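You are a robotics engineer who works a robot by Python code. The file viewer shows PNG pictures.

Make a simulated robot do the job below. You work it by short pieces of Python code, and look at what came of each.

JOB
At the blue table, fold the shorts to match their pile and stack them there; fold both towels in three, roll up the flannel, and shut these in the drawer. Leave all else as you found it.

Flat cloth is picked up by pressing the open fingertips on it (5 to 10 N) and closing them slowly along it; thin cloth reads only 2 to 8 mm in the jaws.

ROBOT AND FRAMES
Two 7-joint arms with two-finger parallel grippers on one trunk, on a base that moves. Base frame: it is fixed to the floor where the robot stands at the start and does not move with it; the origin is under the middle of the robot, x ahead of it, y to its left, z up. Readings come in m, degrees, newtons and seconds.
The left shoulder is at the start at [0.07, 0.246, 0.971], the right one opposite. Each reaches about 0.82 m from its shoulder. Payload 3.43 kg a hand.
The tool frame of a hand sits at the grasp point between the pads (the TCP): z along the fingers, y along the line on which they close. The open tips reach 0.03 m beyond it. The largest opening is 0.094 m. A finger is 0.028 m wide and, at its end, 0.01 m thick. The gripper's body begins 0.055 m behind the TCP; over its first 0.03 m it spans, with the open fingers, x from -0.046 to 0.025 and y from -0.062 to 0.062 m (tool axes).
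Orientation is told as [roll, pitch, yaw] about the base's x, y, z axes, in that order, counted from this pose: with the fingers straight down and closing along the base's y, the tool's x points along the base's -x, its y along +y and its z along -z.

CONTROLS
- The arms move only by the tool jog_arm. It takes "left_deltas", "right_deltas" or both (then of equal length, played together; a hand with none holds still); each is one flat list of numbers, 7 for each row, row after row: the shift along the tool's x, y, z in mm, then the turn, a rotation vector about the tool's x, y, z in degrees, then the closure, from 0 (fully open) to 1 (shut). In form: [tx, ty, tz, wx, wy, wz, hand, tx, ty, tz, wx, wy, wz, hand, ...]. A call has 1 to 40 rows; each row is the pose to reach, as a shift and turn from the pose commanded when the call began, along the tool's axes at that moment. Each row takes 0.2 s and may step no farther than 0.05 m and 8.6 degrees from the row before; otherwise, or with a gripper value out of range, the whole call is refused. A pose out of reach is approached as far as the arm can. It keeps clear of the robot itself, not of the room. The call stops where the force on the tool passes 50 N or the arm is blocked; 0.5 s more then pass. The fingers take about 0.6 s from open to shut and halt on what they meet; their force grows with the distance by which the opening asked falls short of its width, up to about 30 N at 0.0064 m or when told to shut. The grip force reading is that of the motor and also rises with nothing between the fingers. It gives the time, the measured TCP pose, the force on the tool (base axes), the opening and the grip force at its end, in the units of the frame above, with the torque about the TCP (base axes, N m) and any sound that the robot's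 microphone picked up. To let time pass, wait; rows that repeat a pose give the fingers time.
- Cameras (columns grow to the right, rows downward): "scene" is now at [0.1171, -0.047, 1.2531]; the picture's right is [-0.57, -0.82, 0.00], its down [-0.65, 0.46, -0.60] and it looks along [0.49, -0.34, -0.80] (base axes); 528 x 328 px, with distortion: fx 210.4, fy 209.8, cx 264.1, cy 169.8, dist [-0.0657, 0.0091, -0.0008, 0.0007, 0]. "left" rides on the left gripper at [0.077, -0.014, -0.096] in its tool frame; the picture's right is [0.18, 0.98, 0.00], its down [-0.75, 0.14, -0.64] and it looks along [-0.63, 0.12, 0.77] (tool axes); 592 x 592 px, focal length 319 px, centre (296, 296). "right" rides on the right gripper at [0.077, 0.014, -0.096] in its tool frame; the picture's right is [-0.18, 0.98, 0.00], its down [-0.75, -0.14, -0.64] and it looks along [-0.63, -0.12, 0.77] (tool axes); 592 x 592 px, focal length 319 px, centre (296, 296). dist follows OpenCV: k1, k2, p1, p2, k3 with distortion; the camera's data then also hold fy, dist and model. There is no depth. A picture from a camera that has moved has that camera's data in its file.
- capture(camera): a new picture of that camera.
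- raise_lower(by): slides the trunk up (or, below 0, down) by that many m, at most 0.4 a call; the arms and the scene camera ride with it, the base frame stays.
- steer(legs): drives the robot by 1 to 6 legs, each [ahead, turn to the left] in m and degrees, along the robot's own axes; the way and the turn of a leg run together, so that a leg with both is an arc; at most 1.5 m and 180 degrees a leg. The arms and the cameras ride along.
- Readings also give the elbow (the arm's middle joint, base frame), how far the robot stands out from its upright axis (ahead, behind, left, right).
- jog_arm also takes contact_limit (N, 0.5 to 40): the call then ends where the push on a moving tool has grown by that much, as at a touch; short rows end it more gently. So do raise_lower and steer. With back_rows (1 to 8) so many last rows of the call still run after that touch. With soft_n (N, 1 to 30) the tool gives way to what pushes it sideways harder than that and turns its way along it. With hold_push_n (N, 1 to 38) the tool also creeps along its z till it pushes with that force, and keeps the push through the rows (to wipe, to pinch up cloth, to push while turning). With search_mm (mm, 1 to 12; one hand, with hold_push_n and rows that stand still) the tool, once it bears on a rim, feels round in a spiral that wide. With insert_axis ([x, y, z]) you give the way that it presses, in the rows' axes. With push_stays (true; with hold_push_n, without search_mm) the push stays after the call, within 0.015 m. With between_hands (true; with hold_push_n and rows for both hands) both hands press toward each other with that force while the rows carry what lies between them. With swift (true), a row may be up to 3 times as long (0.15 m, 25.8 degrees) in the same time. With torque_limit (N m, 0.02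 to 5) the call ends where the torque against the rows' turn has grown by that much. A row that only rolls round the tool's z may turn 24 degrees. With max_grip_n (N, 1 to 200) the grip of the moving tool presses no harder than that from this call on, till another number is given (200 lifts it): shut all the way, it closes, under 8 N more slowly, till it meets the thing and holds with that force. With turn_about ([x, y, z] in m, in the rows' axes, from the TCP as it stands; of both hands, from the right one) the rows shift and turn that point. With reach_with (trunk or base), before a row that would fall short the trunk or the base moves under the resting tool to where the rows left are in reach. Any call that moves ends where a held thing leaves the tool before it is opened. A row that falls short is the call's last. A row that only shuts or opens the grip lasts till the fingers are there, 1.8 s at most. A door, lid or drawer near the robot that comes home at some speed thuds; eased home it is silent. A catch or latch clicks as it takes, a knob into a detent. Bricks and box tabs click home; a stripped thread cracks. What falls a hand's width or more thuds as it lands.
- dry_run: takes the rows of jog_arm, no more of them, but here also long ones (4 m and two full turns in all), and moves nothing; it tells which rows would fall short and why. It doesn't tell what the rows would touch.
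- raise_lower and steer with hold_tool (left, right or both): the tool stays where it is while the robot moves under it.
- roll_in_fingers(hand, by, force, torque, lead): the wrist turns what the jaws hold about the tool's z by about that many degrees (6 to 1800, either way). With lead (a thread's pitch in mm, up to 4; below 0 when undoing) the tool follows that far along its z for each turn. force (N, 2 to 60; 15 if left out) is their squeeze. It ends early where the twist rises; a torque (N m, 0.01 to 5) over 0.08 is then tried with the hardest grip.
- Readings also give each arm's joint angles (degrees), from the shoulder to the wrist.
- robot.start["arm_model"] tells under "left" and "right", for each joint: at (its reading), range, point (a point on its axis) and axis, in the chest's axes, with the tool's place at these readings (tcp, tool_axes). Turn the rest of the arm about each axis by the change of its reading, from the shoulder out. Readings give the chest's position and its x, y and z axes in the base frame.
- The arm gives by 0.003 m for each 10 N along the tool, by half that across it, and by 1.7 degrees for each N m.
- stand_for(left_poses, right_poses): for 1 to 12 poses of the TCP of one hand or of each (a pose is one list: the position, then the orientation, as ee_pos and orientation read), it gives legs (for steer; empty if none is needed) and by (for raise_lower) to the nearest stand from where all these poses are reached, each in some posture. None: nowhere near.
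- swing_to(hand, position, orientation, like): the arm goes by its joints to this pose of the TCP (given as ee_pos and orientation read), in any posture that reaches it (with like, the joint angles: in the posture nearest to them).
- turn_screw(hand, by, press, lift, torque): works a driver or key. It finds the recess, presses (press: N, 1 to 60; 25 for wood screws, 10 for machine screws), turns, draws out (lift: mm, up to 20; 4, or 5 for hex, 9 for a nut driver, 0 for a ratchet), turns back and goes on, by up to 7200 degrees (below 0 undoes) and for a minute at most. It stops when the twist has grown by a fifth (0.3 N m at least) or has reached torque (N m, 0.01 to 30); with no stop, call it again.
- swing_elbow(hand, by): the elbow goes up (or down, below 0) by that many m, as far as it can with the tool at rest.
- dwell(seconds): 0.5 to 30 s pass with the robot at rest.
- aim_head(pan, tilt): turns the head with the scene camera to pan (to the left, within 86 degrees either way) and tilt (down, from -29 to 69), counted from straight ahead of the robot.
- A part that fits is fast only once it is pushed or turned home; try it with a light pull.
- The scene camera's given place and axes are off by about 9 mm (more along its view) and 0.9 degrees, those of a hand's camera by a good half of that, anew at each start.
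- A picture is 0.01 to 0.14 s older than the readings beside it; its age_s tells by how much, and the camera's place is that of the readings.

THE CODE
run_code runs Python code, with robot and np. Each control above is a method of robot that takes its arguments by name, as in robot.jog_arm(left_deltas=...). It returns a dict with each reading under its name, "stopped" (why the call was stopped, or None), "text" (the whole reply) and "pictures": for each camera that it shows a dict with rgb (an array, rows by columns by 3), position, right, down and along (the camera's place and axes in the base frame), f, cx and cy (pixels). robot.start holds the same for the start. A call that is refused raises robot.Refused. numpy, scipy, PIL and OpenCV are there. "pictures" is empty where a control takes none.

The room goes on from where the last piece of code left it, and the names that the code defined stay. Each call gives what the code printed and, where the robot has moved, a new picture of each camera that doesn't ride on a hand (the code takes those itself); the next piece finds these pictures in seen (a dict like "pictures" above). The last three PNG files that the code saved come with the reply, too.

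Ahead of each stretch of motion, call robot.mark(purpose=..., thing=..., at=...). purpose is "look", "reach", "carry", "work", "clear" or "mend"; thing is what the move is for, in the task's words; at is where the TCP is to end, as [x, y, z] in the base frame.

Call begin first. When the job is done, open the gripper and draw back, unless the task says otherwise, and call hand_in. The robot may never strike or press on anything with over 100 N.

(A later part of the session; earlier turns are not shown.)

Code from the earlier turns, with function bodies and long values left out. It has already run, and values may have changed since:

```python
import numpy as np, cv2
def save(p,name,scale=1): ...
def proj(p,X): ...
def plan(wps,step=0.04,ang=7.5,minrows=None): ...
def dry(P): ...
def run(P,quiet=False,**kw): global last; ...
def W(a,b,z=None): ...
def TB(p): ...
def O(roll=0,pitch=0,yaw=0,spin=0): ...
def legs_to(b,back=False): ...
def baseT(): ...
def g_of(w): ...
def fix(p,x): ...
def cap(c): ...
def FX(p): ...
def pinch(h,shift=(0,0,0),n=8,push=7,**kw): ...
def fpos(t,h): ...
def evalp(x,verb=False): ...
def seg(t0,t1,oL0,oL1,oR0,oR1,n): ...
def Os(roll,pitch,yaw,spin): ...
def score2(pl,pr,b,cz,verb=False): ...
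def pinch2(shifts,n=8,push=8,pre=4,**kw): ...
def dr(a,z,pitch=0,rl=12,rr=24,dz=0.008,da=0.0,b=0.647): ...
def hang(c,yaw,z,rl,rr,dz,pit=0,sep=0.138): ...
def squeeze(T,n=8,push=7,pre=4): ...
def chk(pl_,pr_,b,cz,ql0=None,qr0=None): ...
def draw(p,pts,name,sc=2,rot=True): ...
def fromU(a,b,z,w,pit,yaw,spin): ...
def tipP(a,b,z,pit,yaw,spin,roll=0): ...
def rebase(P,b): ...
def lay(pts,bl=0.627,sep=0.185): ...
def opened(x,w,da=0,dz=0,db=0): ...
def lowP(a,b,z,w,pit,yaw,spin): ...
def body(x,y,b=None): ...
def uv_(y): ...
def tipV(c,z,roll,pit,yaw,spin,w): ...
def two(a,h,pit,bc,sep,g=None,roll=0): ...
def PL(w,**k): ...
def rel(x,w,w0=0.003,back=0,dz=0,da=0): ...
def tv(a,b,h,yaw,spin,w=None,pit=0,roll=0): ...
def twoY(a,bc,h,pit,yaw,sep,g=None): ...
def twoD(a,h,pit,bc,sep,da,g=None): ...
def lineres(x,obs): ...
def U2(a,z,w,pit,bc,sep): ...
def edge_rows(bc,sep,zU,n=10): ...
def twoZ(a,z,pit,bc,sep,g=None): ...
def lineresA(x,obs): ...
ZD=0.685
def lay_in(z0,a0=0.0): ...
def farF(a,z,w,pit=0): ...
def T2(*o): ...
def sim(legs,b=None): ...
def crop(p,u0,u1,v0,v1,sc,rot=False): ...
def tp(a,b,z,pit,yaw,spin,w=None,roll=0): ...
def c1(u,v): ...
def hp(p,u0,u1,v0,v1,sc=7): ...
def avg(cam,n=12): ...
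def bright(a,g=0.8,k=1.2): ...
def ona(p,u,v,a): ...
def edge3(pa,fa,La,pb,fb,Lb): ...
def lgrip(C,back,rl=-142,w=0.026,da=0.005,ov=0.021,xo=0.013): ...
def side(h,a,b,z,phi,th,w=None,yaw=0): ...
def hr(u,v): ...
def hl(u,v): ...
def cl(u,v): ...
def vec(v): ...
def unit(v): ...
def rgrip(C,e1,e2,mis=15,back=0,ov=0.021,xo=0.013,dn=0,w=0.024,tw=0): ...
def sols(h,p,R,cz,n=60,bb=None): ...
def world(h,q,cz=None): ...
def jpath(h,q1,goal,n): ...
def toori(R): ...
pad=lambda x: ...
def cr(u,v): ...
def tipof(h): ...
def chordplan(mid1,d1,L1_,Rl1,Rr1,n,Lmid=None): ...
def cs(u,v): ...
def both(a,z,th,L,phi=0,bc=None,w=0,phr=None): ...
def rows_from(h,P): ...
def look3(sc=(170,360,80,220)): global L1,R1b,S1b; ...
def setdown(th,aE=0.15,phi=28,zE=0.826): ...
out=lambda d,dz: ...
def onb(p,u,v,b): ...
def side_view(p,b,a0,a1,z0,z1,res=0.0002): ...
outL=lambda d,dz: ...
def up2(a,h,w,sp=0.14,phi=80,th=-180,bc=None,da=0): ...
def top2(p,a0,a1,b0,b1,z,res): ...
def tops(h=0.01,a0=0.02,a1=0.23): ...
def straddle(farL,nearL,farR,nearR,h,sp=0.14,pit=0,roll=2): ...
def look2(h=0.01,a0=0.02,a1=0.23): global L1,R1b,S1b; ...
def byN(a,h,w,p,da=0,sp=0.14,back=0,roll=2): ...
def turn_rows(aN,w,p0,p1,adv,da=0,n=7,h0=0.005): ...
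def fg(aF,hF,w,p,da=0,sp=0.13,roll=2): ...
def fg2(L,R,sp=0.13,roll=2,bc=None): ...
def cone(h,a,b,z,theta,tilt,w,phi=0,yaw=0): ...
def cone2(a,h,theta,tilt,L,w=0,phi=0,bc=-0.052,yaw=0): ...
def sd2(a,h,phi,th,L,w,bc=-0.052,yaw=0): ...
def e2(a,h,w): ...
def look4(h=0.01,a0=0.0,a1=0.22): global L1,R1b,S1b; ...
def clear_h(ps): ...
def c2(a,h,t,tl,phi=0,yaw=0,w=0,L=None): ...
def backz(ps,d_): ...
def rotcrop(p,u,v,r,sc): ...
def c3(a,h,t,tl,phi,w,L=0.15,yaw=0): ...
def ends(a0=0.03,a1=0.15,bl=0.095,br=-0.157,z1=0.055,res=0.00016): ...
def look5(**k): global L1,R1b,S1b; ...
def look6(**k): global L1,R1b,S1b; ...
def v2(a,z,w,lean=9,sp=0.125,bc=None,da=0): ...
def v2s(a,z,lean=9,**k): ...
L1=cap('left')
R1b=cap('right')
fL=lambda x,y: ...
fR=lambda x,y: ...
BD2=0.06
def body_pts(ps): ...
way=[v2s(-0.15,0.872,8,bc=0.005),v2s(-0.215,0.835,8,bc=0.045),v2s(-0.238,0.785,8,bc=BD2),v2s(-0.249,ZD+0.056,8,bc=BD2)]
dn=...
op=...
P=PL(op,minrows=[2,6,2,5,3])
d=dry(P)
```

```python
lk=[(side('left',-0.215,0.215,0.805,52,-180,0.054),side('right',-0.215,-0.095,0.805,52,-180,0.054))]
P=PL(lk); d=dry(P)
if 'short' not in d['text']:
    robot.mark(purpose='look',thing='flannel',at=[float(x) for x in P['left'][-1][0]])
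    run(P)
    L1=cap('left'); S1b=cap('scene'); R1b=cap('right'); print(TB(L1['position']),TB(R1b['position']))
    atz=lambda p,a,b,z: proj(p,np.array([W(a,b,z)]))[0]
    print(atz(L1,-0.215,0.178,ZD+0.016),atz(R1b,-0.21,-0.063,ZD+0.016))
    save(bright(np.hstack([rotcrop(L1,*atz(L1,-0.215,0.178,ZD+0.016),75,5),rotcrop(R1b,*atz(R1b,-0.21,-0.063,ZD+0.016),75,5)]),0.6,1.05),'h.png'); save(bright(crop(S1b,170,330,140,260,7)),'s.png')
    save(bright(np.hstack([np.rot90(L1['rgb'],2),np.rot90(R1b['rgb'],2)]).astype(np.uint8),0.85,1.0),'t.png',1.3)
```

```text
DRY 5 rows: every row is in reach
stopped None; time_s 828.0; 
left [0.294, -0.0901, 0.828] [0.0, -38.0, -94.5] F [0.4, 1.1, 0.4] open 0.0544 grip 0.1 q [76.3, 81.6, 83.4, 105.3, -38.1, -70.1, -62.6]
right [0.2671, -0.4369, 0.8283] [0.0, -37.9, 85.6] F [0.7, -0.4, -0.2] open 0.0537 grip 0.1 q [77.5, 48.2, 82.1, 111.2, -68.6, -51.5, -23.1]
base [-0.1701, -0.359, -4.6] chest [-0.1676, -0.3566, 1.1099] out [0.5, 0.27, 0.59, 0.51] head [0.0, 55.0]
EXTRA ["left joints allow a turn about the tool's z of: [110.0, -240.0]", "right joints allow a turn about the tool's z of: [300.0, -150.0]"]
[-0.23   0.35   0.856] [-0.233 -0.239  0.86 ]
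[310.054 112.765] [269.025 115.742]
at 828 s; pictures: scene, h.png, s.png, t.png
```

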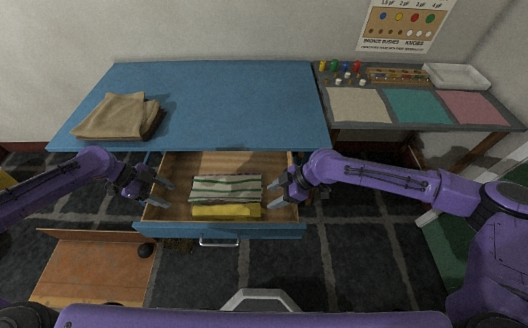

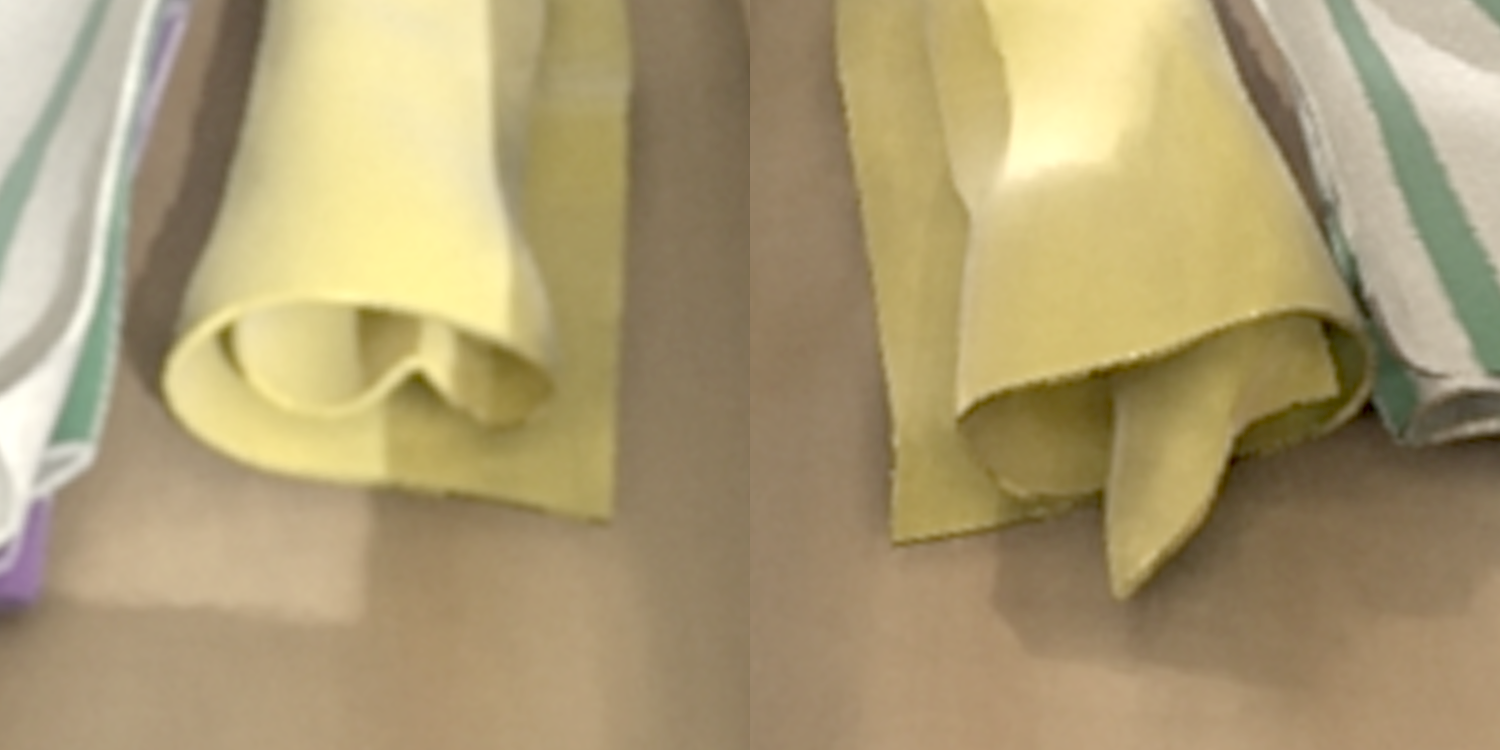

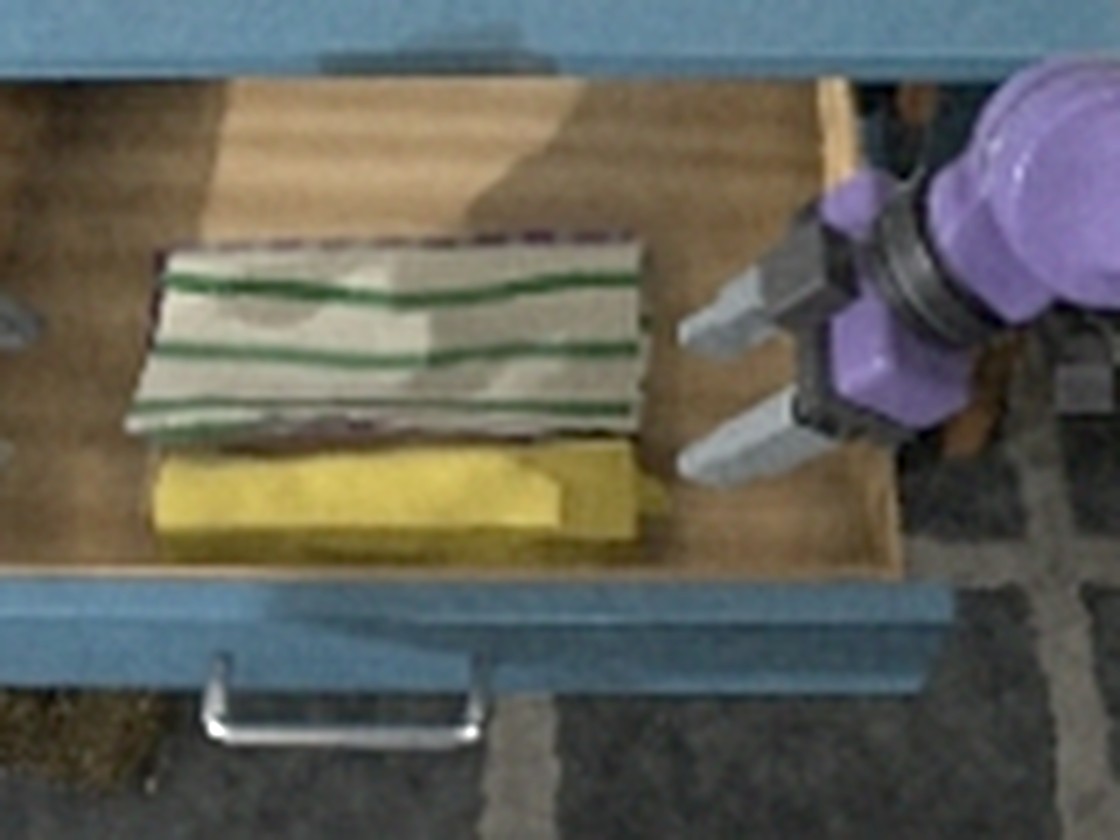

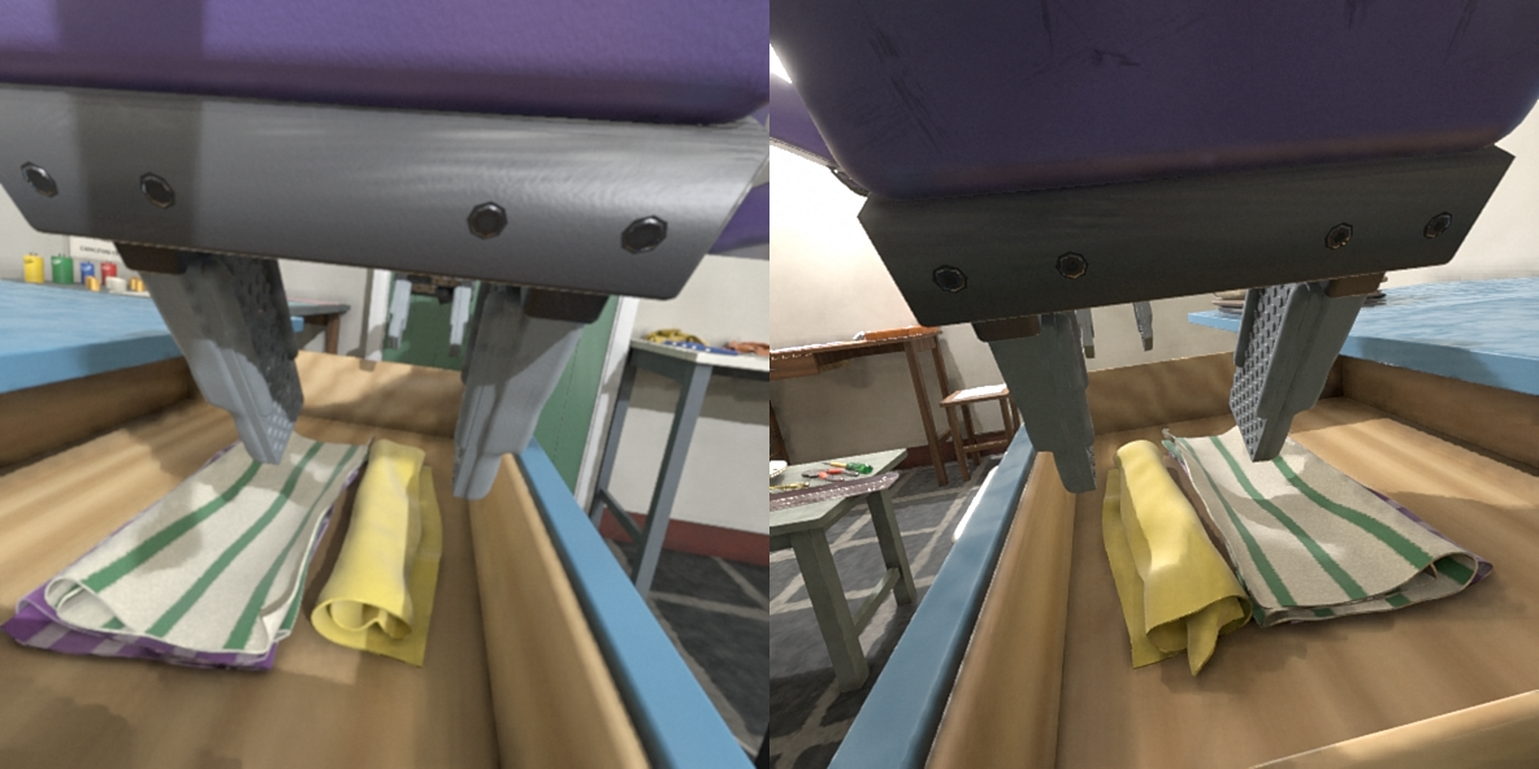

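```python
st=robot.start['pictures']; print(list(st.keys()))
save(bright(st['scene']['rgb'].astype(np.uint8),0.8,1.05),'s.png',3)
save(bright(S1b['rgb'].astype(np.uint8),0.8,1.05),'t.png',3)
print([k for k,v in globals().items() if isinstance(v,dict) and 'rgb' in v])
```

```text
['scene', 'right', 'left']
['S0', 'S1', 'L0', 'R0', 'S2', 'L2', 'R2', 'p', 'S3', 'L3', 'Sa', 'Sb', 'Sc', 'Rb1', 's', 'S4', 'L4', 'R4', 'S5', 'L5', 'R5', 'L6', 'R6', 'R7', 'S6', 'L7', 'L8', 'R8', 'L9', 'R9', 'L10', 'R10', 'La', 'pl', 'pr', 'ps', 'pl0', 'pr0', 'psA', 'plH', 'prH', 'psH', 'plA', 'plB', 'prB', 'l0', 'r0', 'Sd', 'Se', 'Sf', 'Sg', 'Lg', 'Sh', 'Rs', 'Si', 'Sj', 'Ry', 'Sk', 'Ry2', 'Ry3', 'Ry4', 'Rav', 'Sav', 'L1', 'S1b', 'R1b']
at 828 s; pictures: s.png, t.png
```

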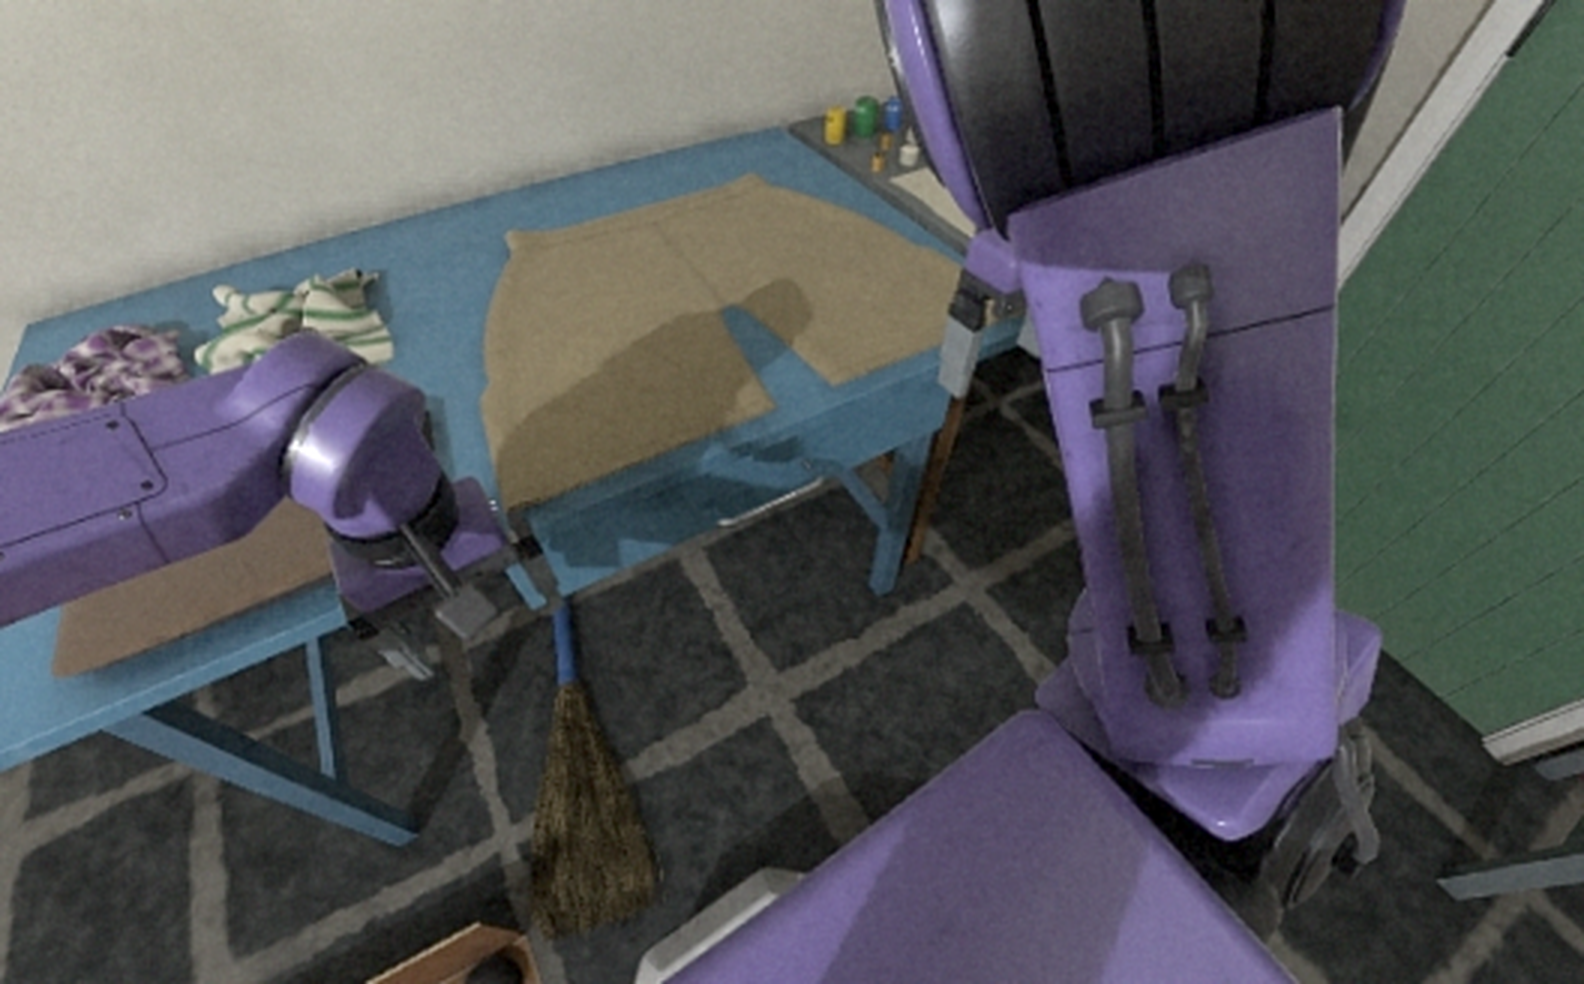

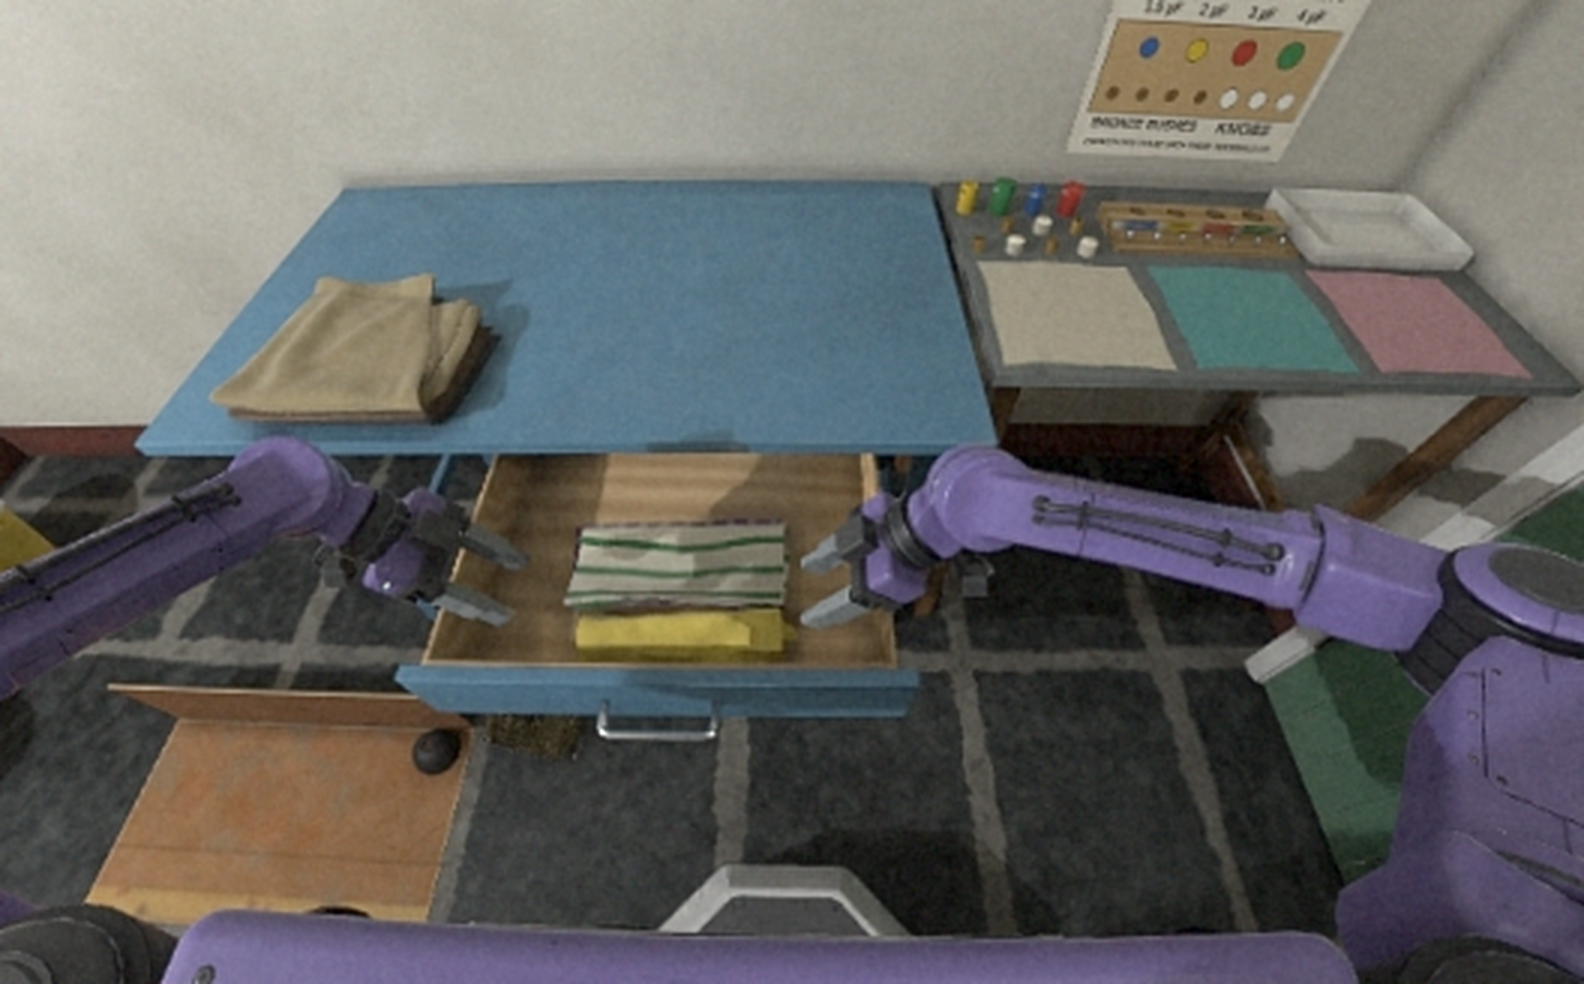

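```python
def sheet(names,w=528,cols=3):
    ims=[]
    for n in names:
        im=bright(np.clip(globals()[n]['rgb'],0,255).astype(np.uint8),0.8,1.05); im=cv2.resize(im,(w,int(w*im.shape[0]/im.shape[1]))).copy(); cv2.putText(im,n,(4,16),0,0.6,(255,0,0),2); ims.append(im)
    while len(ims)%cols: ims.append(ims[0]*0)
    return np.vstack([np.hstack(ims[i:i+cols]) for i in range(0,len(ims),cols)])
save(sheet(['S1','S2','S3','Sa','Sb','Sc','S4','S5','S6']),'s.png')
save(sheet(['Sd','Se','Sf','Sg','Sh','Si','Sj','Sk','Sav']),'t.png')
save(sheet(['Rs','Ry','Ry2','Ry3','Ry4','Rav']),'h.png')
```

```text
at 828 s; pictures: s.png, t.png, h.png
```

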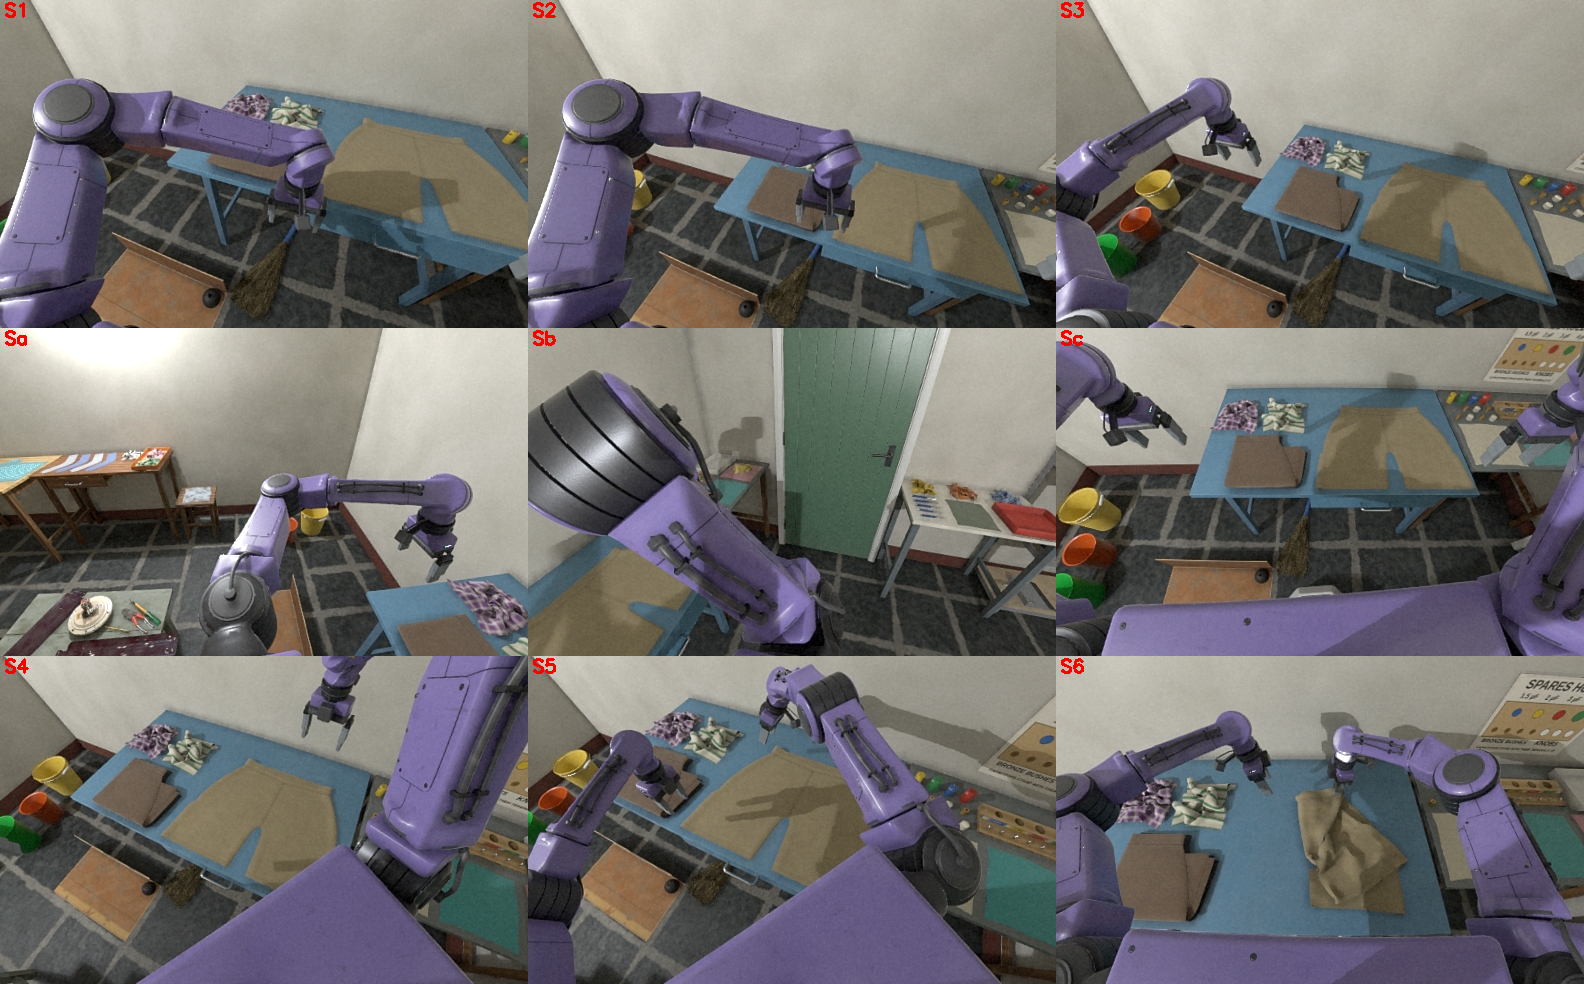

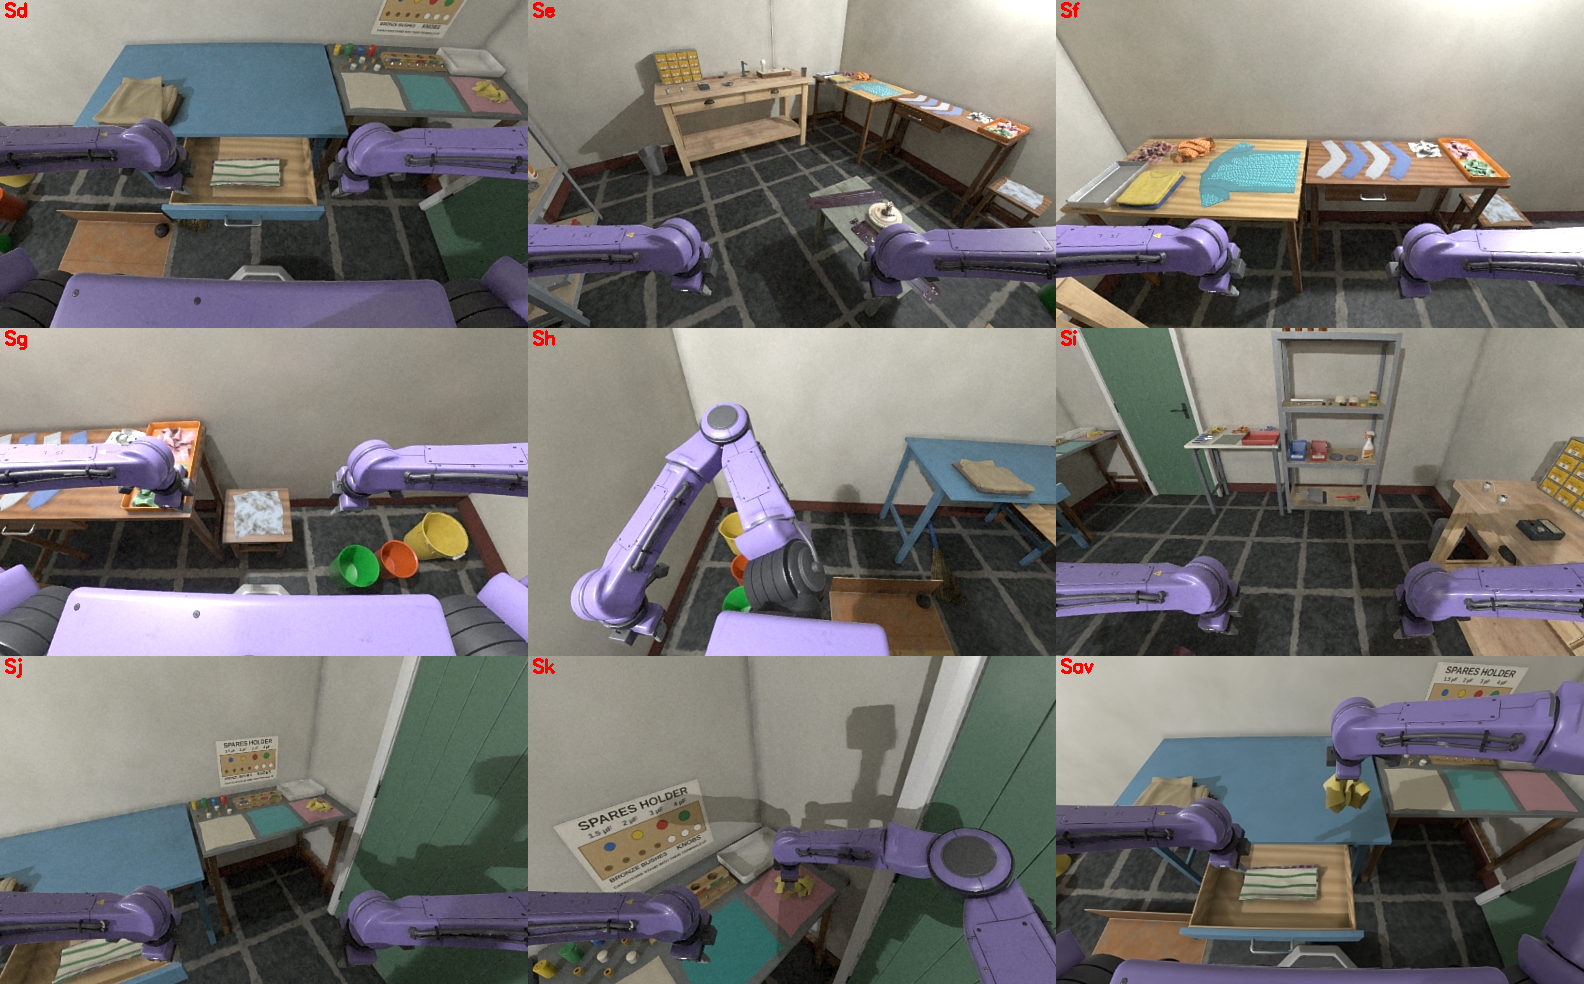

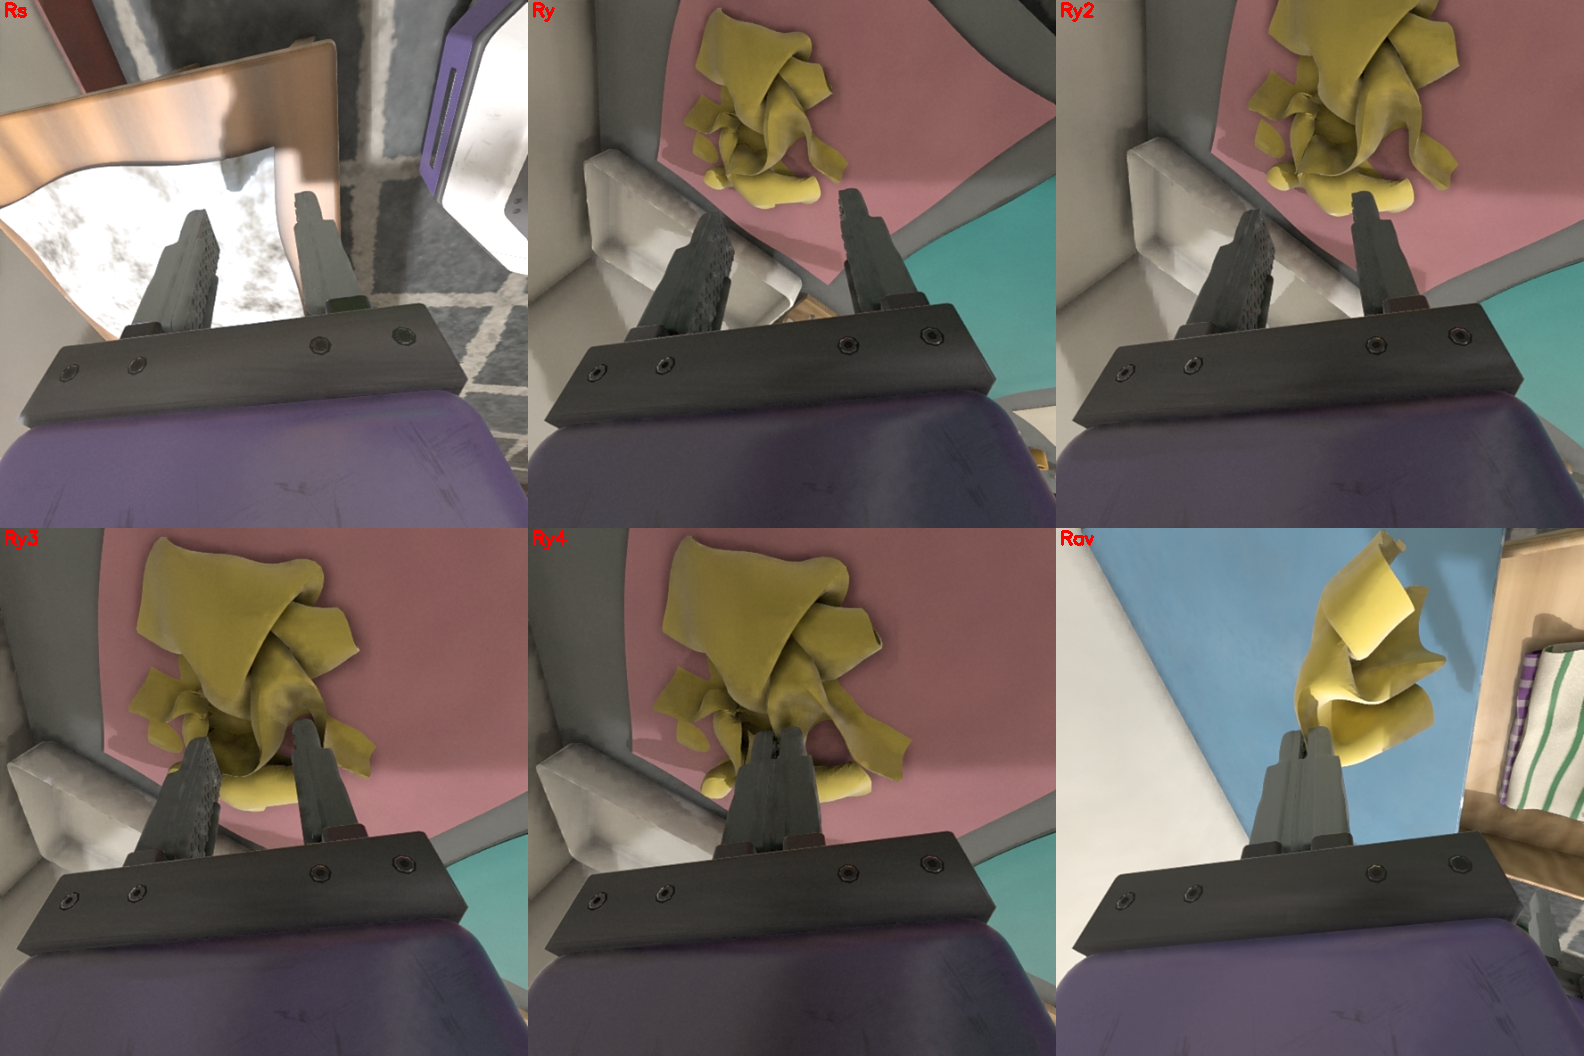

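```python
def push(a,z=0.745,pit=-50,b=0.066,g=1.0):
    R=O(0,pit,0,-90); return (W(a,b,z)-0.03*R[:,2],R,g)
rest=tp(-0.27,-0.27,0.90,-15,0,90,0.07,roll=15)
mid=side('right',-0.235,-0.17,0.865,62,-180,0.06)
la=(W(-0.305,0.165,0.825)-0.03*O(-18,-25,0,-90)[:,2],O(-18,-25,0,-90),0.7)
way=[(la,mid),(push(-0.332,0.785,-44,0.085),rest),(push(-0.323,0.747,-47),rest)]
d=dry(PL(way+[(push(-0.30,0.745,-47),rest),(push(-0.15,0.745,-50),rest),(push(0.006,0.744,-55),rest)]))
if 'short' not in d['text']:
    P=PL(way,step=0.03); robot.mark(purpose='reach',thing='drawer',at=[float(x) for x in P['left'][-1][0]])
    run(P)
    L1=cap('left'); S1b=cap('scene')
    save(bright(np.rot90(L1['rgb'],2).astype(np.uint8),0.85,1.0),'h.png',1.4); save(bright(crop(S1b,120,340,130,290,6)),'s.png')
```

```text
DRY 20 rows: left hand would fall short: row 5, 6, 7, 8, 9, 10, 11, 12, 13, 14 (row 5: joint 4 at its end (1 is at the shoulder); short by 0.022 m and 6.0 degrees; another posture of the arm reaches the last pose; with reach_with the robot looks for a place from which the rows are in reach)
at 828 s; pictures: scene
```

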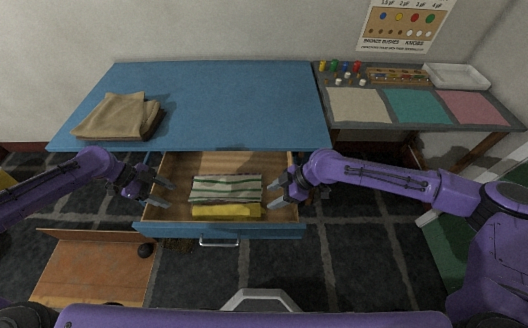

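```python
ok=False
for p0 in (-28,-22,-16):
    la=(W(-0.295,0.15,0.825)-0.03*O(-20,p0/2,0,-90)[:,2],O(-20,p0/2,0,-90),0.7)
    way=[(la,mid),(push(-0.326,0.79,p0,0.08),rest),(push(-0.322,0.747,p0),rest)]
    pu=[(push(-0.27,0.745,p0-2),rest),(push(-0.15,0.745,-38),rest),(push(-0.03,0.744,-53),rest),(push(0.006,0.744,-55),rest)]
    d=dry(PL(way+pu))
    if 'short' not in d['text']: ok=True; break
print(p0,ok)
if ok:
    P=PL(way,step=0.03); robot.mark(purpose='reach',thing='drawer',at=[float(x) for x in P['left'][-1][0]])
    run(P)
    L1=cap('left'); S1b=cap('scene')
    save(bright(np.rot90(L1['rgb'],2).astype(np.uint8),0.85,1.0),'h.png',1.4); save(bright(crop(S1b,120,340,130,290,6)),'s.png')
```

```text
DRY 19 rows: left hand would fall short: row 5, 6, 7, 8, 9, 10, 11 (row 5: joint 4 at its end (1 is at the shoulder); short by 0.02 m and 5.0 degrees; another posture of the arm reaches the last pose; with reach_with the robot looks for a place from which the rows are in reach)
DRY 18 rows: left hand would fall short: row 4, 5, 6, 7, 8, 9 (row 4: joint 4 at its end (1 is at the shoulder); short by 0.009 m and 2.0 degrees; another posture of the arm reaches the last pose; with reach_with the robot looks for a place from which the rows are in reach)
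DRY 17 rows: left hand would fall short: row 5, 6, 7 (row 5: joint 4 at its end (1 is at the shoulder); short by 0.03 m and 7.0 degrees; another posture of the arm reaches the last pose; with reach_with the robot looks for a place from which the rows are in reach)
-16 False
at 828 s; pictures: scene
```

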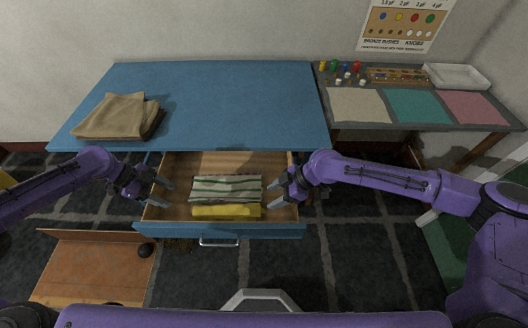

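```python
def pushR(a,z=0.745,pit=-50,b=0.055,g=1.0):
    R=O(0,pit,0,90); return (W(a,b,z)-0.03*R[:,2],R,g)
restL=tp(-0.19,0.30,0.89,-10,0,-90,0.07,roll=-15)
midL=side('left',-0.205,0.255,0.855,62,-180,0.06)
ok=False
for p0 in (-32,-25,-18):
    Ra=O(20,p0/2,0,90); ra=(W(-0.29,-0.03,0.83)-0.03*Ra[:,2],Ra,0.7)
    way=[(midL,ra),(restL,pushR(-0.326,0.79,p0,0.045)),(restL,pushR(-0.322,0.747,p0))]
    pu=[(restL,pushR(-0.27,0.745,p0-2)),(restL,pushR(-0.15,0.745,-42)),(restL,pushR(-0.03,0.744,-53)),(restL,pushR(0.006,0.744,-55))]
    d=dry(PL(way+pu))
    if 'short' not in d['text']: ok=True; break
print(p0,ok)
if ok:
    P=PL(way,step=0.03); robot.mark(purpose='reach',thing='drawer',at=[float(x) for x in P['right'][-1][0]])
    run(P)
    R1b=cap('right'); S1b=cap('scene')
    save(bright(np.rot90(R1b['rgb'],2).astype(np.uint8),0.85,1.0),'h.png',1.4); save(bright(crop(S1b,120,340,130,290,6)),'s.png')
```

```text
DRY 19 rows: every row is in reach
-32 True
stopped None; time_s 830.7; 
left [0.3193, -0.0182, 0.919] [10.4, -14.6, -97.2] F [0.3, 1.3, 0.1] open 0.07 grip 0.1 q [89.4, 88.6, 89.0, 112.4, -55.1, -87.5, -43.2]
right [0.1565, -0.2593, 0.7731] [-32.0, 0.0, 85.6] F [0.0, -0.1, 0.6] open 0.0167 grip 0.0 q [87.8, -14.7, 62.0, 103.6, -96.2, -99.2, 69.2]
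base [-0.1702, -0.359, -4.6] chest [-0.1679, -0.3567, 1.1095] out [0.51, 0.27, 0.6, 0.31] head [0.0, 55.0]
EXTRA ["left joints allow a turn about the tool's z of: [130.0, -210.0]", "right joints allow a turn about the tool's z of: [100.0, -240.0]"]
at 831 s; pictures: scene, h.png, s.png
```

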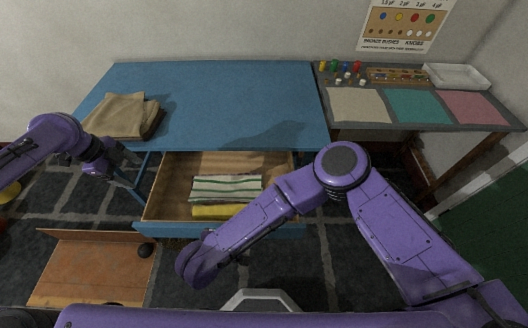

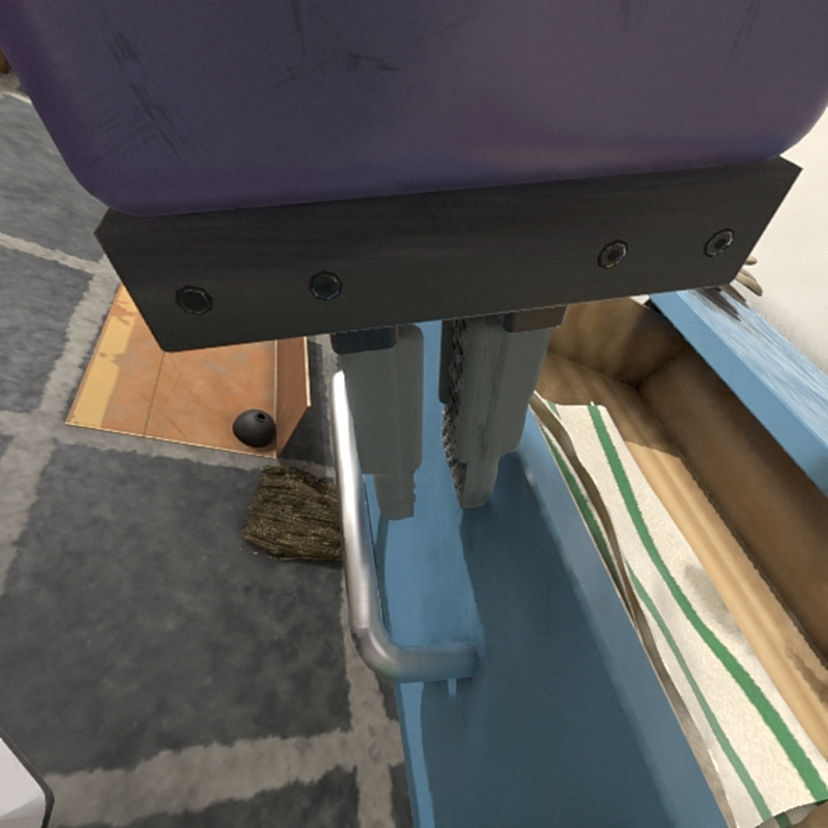

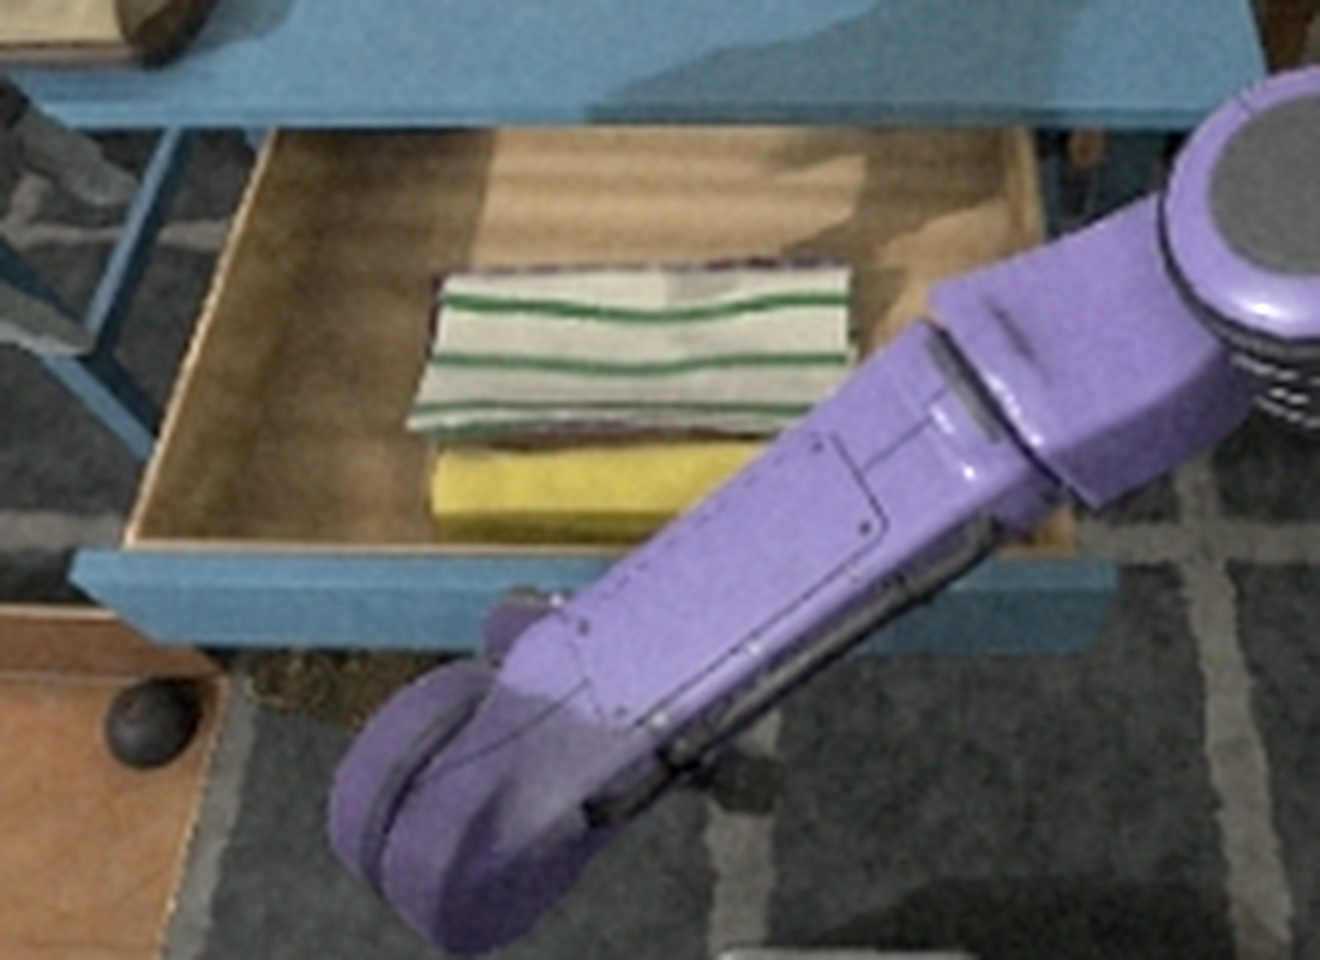

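```python
P=plan({'right':[pushR(-0.305,0.746,-32),pushR(-0.27,0.745,-34),pushR(-0.15,0.745,-42),pushR(-0.055,0.744,-51),pushR(-0.028,0.744,-53)]},step=[0.006,0.012,0.018,0.018,0.009])
robot.mark(purpose='work',thing='drawer',at=[float(x) for x in pushR(0.0,0.744,-55)[0]])
d=dry(P)
if 'short' not in d['text']:
    r=run(P,max_grip_n=200); print(TB(r['right_ee_pos']))
    R1b=cap('right'); S1b=cap('scene')
    save(bright(np.rot90(R1b['rgb'],2).astype(np.uint8),0.85,1.0),'h.png',1.4); save(bright(crop(S1b,120,340,90,250,6)),'s.png')
```

```text
DRY 22 rows: every row is in reach
stopped None; time_s 836.1; 
left [0.3178, -0.0182, 0.92] [10.5, -14.6, -97.3] F [0.4, 1.7, 0.0] open 0.07 grip 0.0 q [89.3, 88.6, 88.9, 112.4, -55.3, -87.3, -43.3]
right [0.4361, -0.2784, 0.7628] [-52.3, -0.1, 86.0] F [-14.3, -0.9, 2.5] open 0.0 grip 21.3 q [81.0, -17.2, 54.0, 56.2, -122.3, -67.5, 36.7]
base [-0.1702, -0.359, -4.6] chest [-0.1697, -0.3566, 1.1111] out [0.62, 0.27, 0.6, 0.31] head [0.0, 55.0]
EXTRA ["right joints allow a turn about the tool's z of: [160.0, -210.0]"]
[-0.058  0.057  0.763]
at 836 s; pictures: scene, h.png, s.png
```

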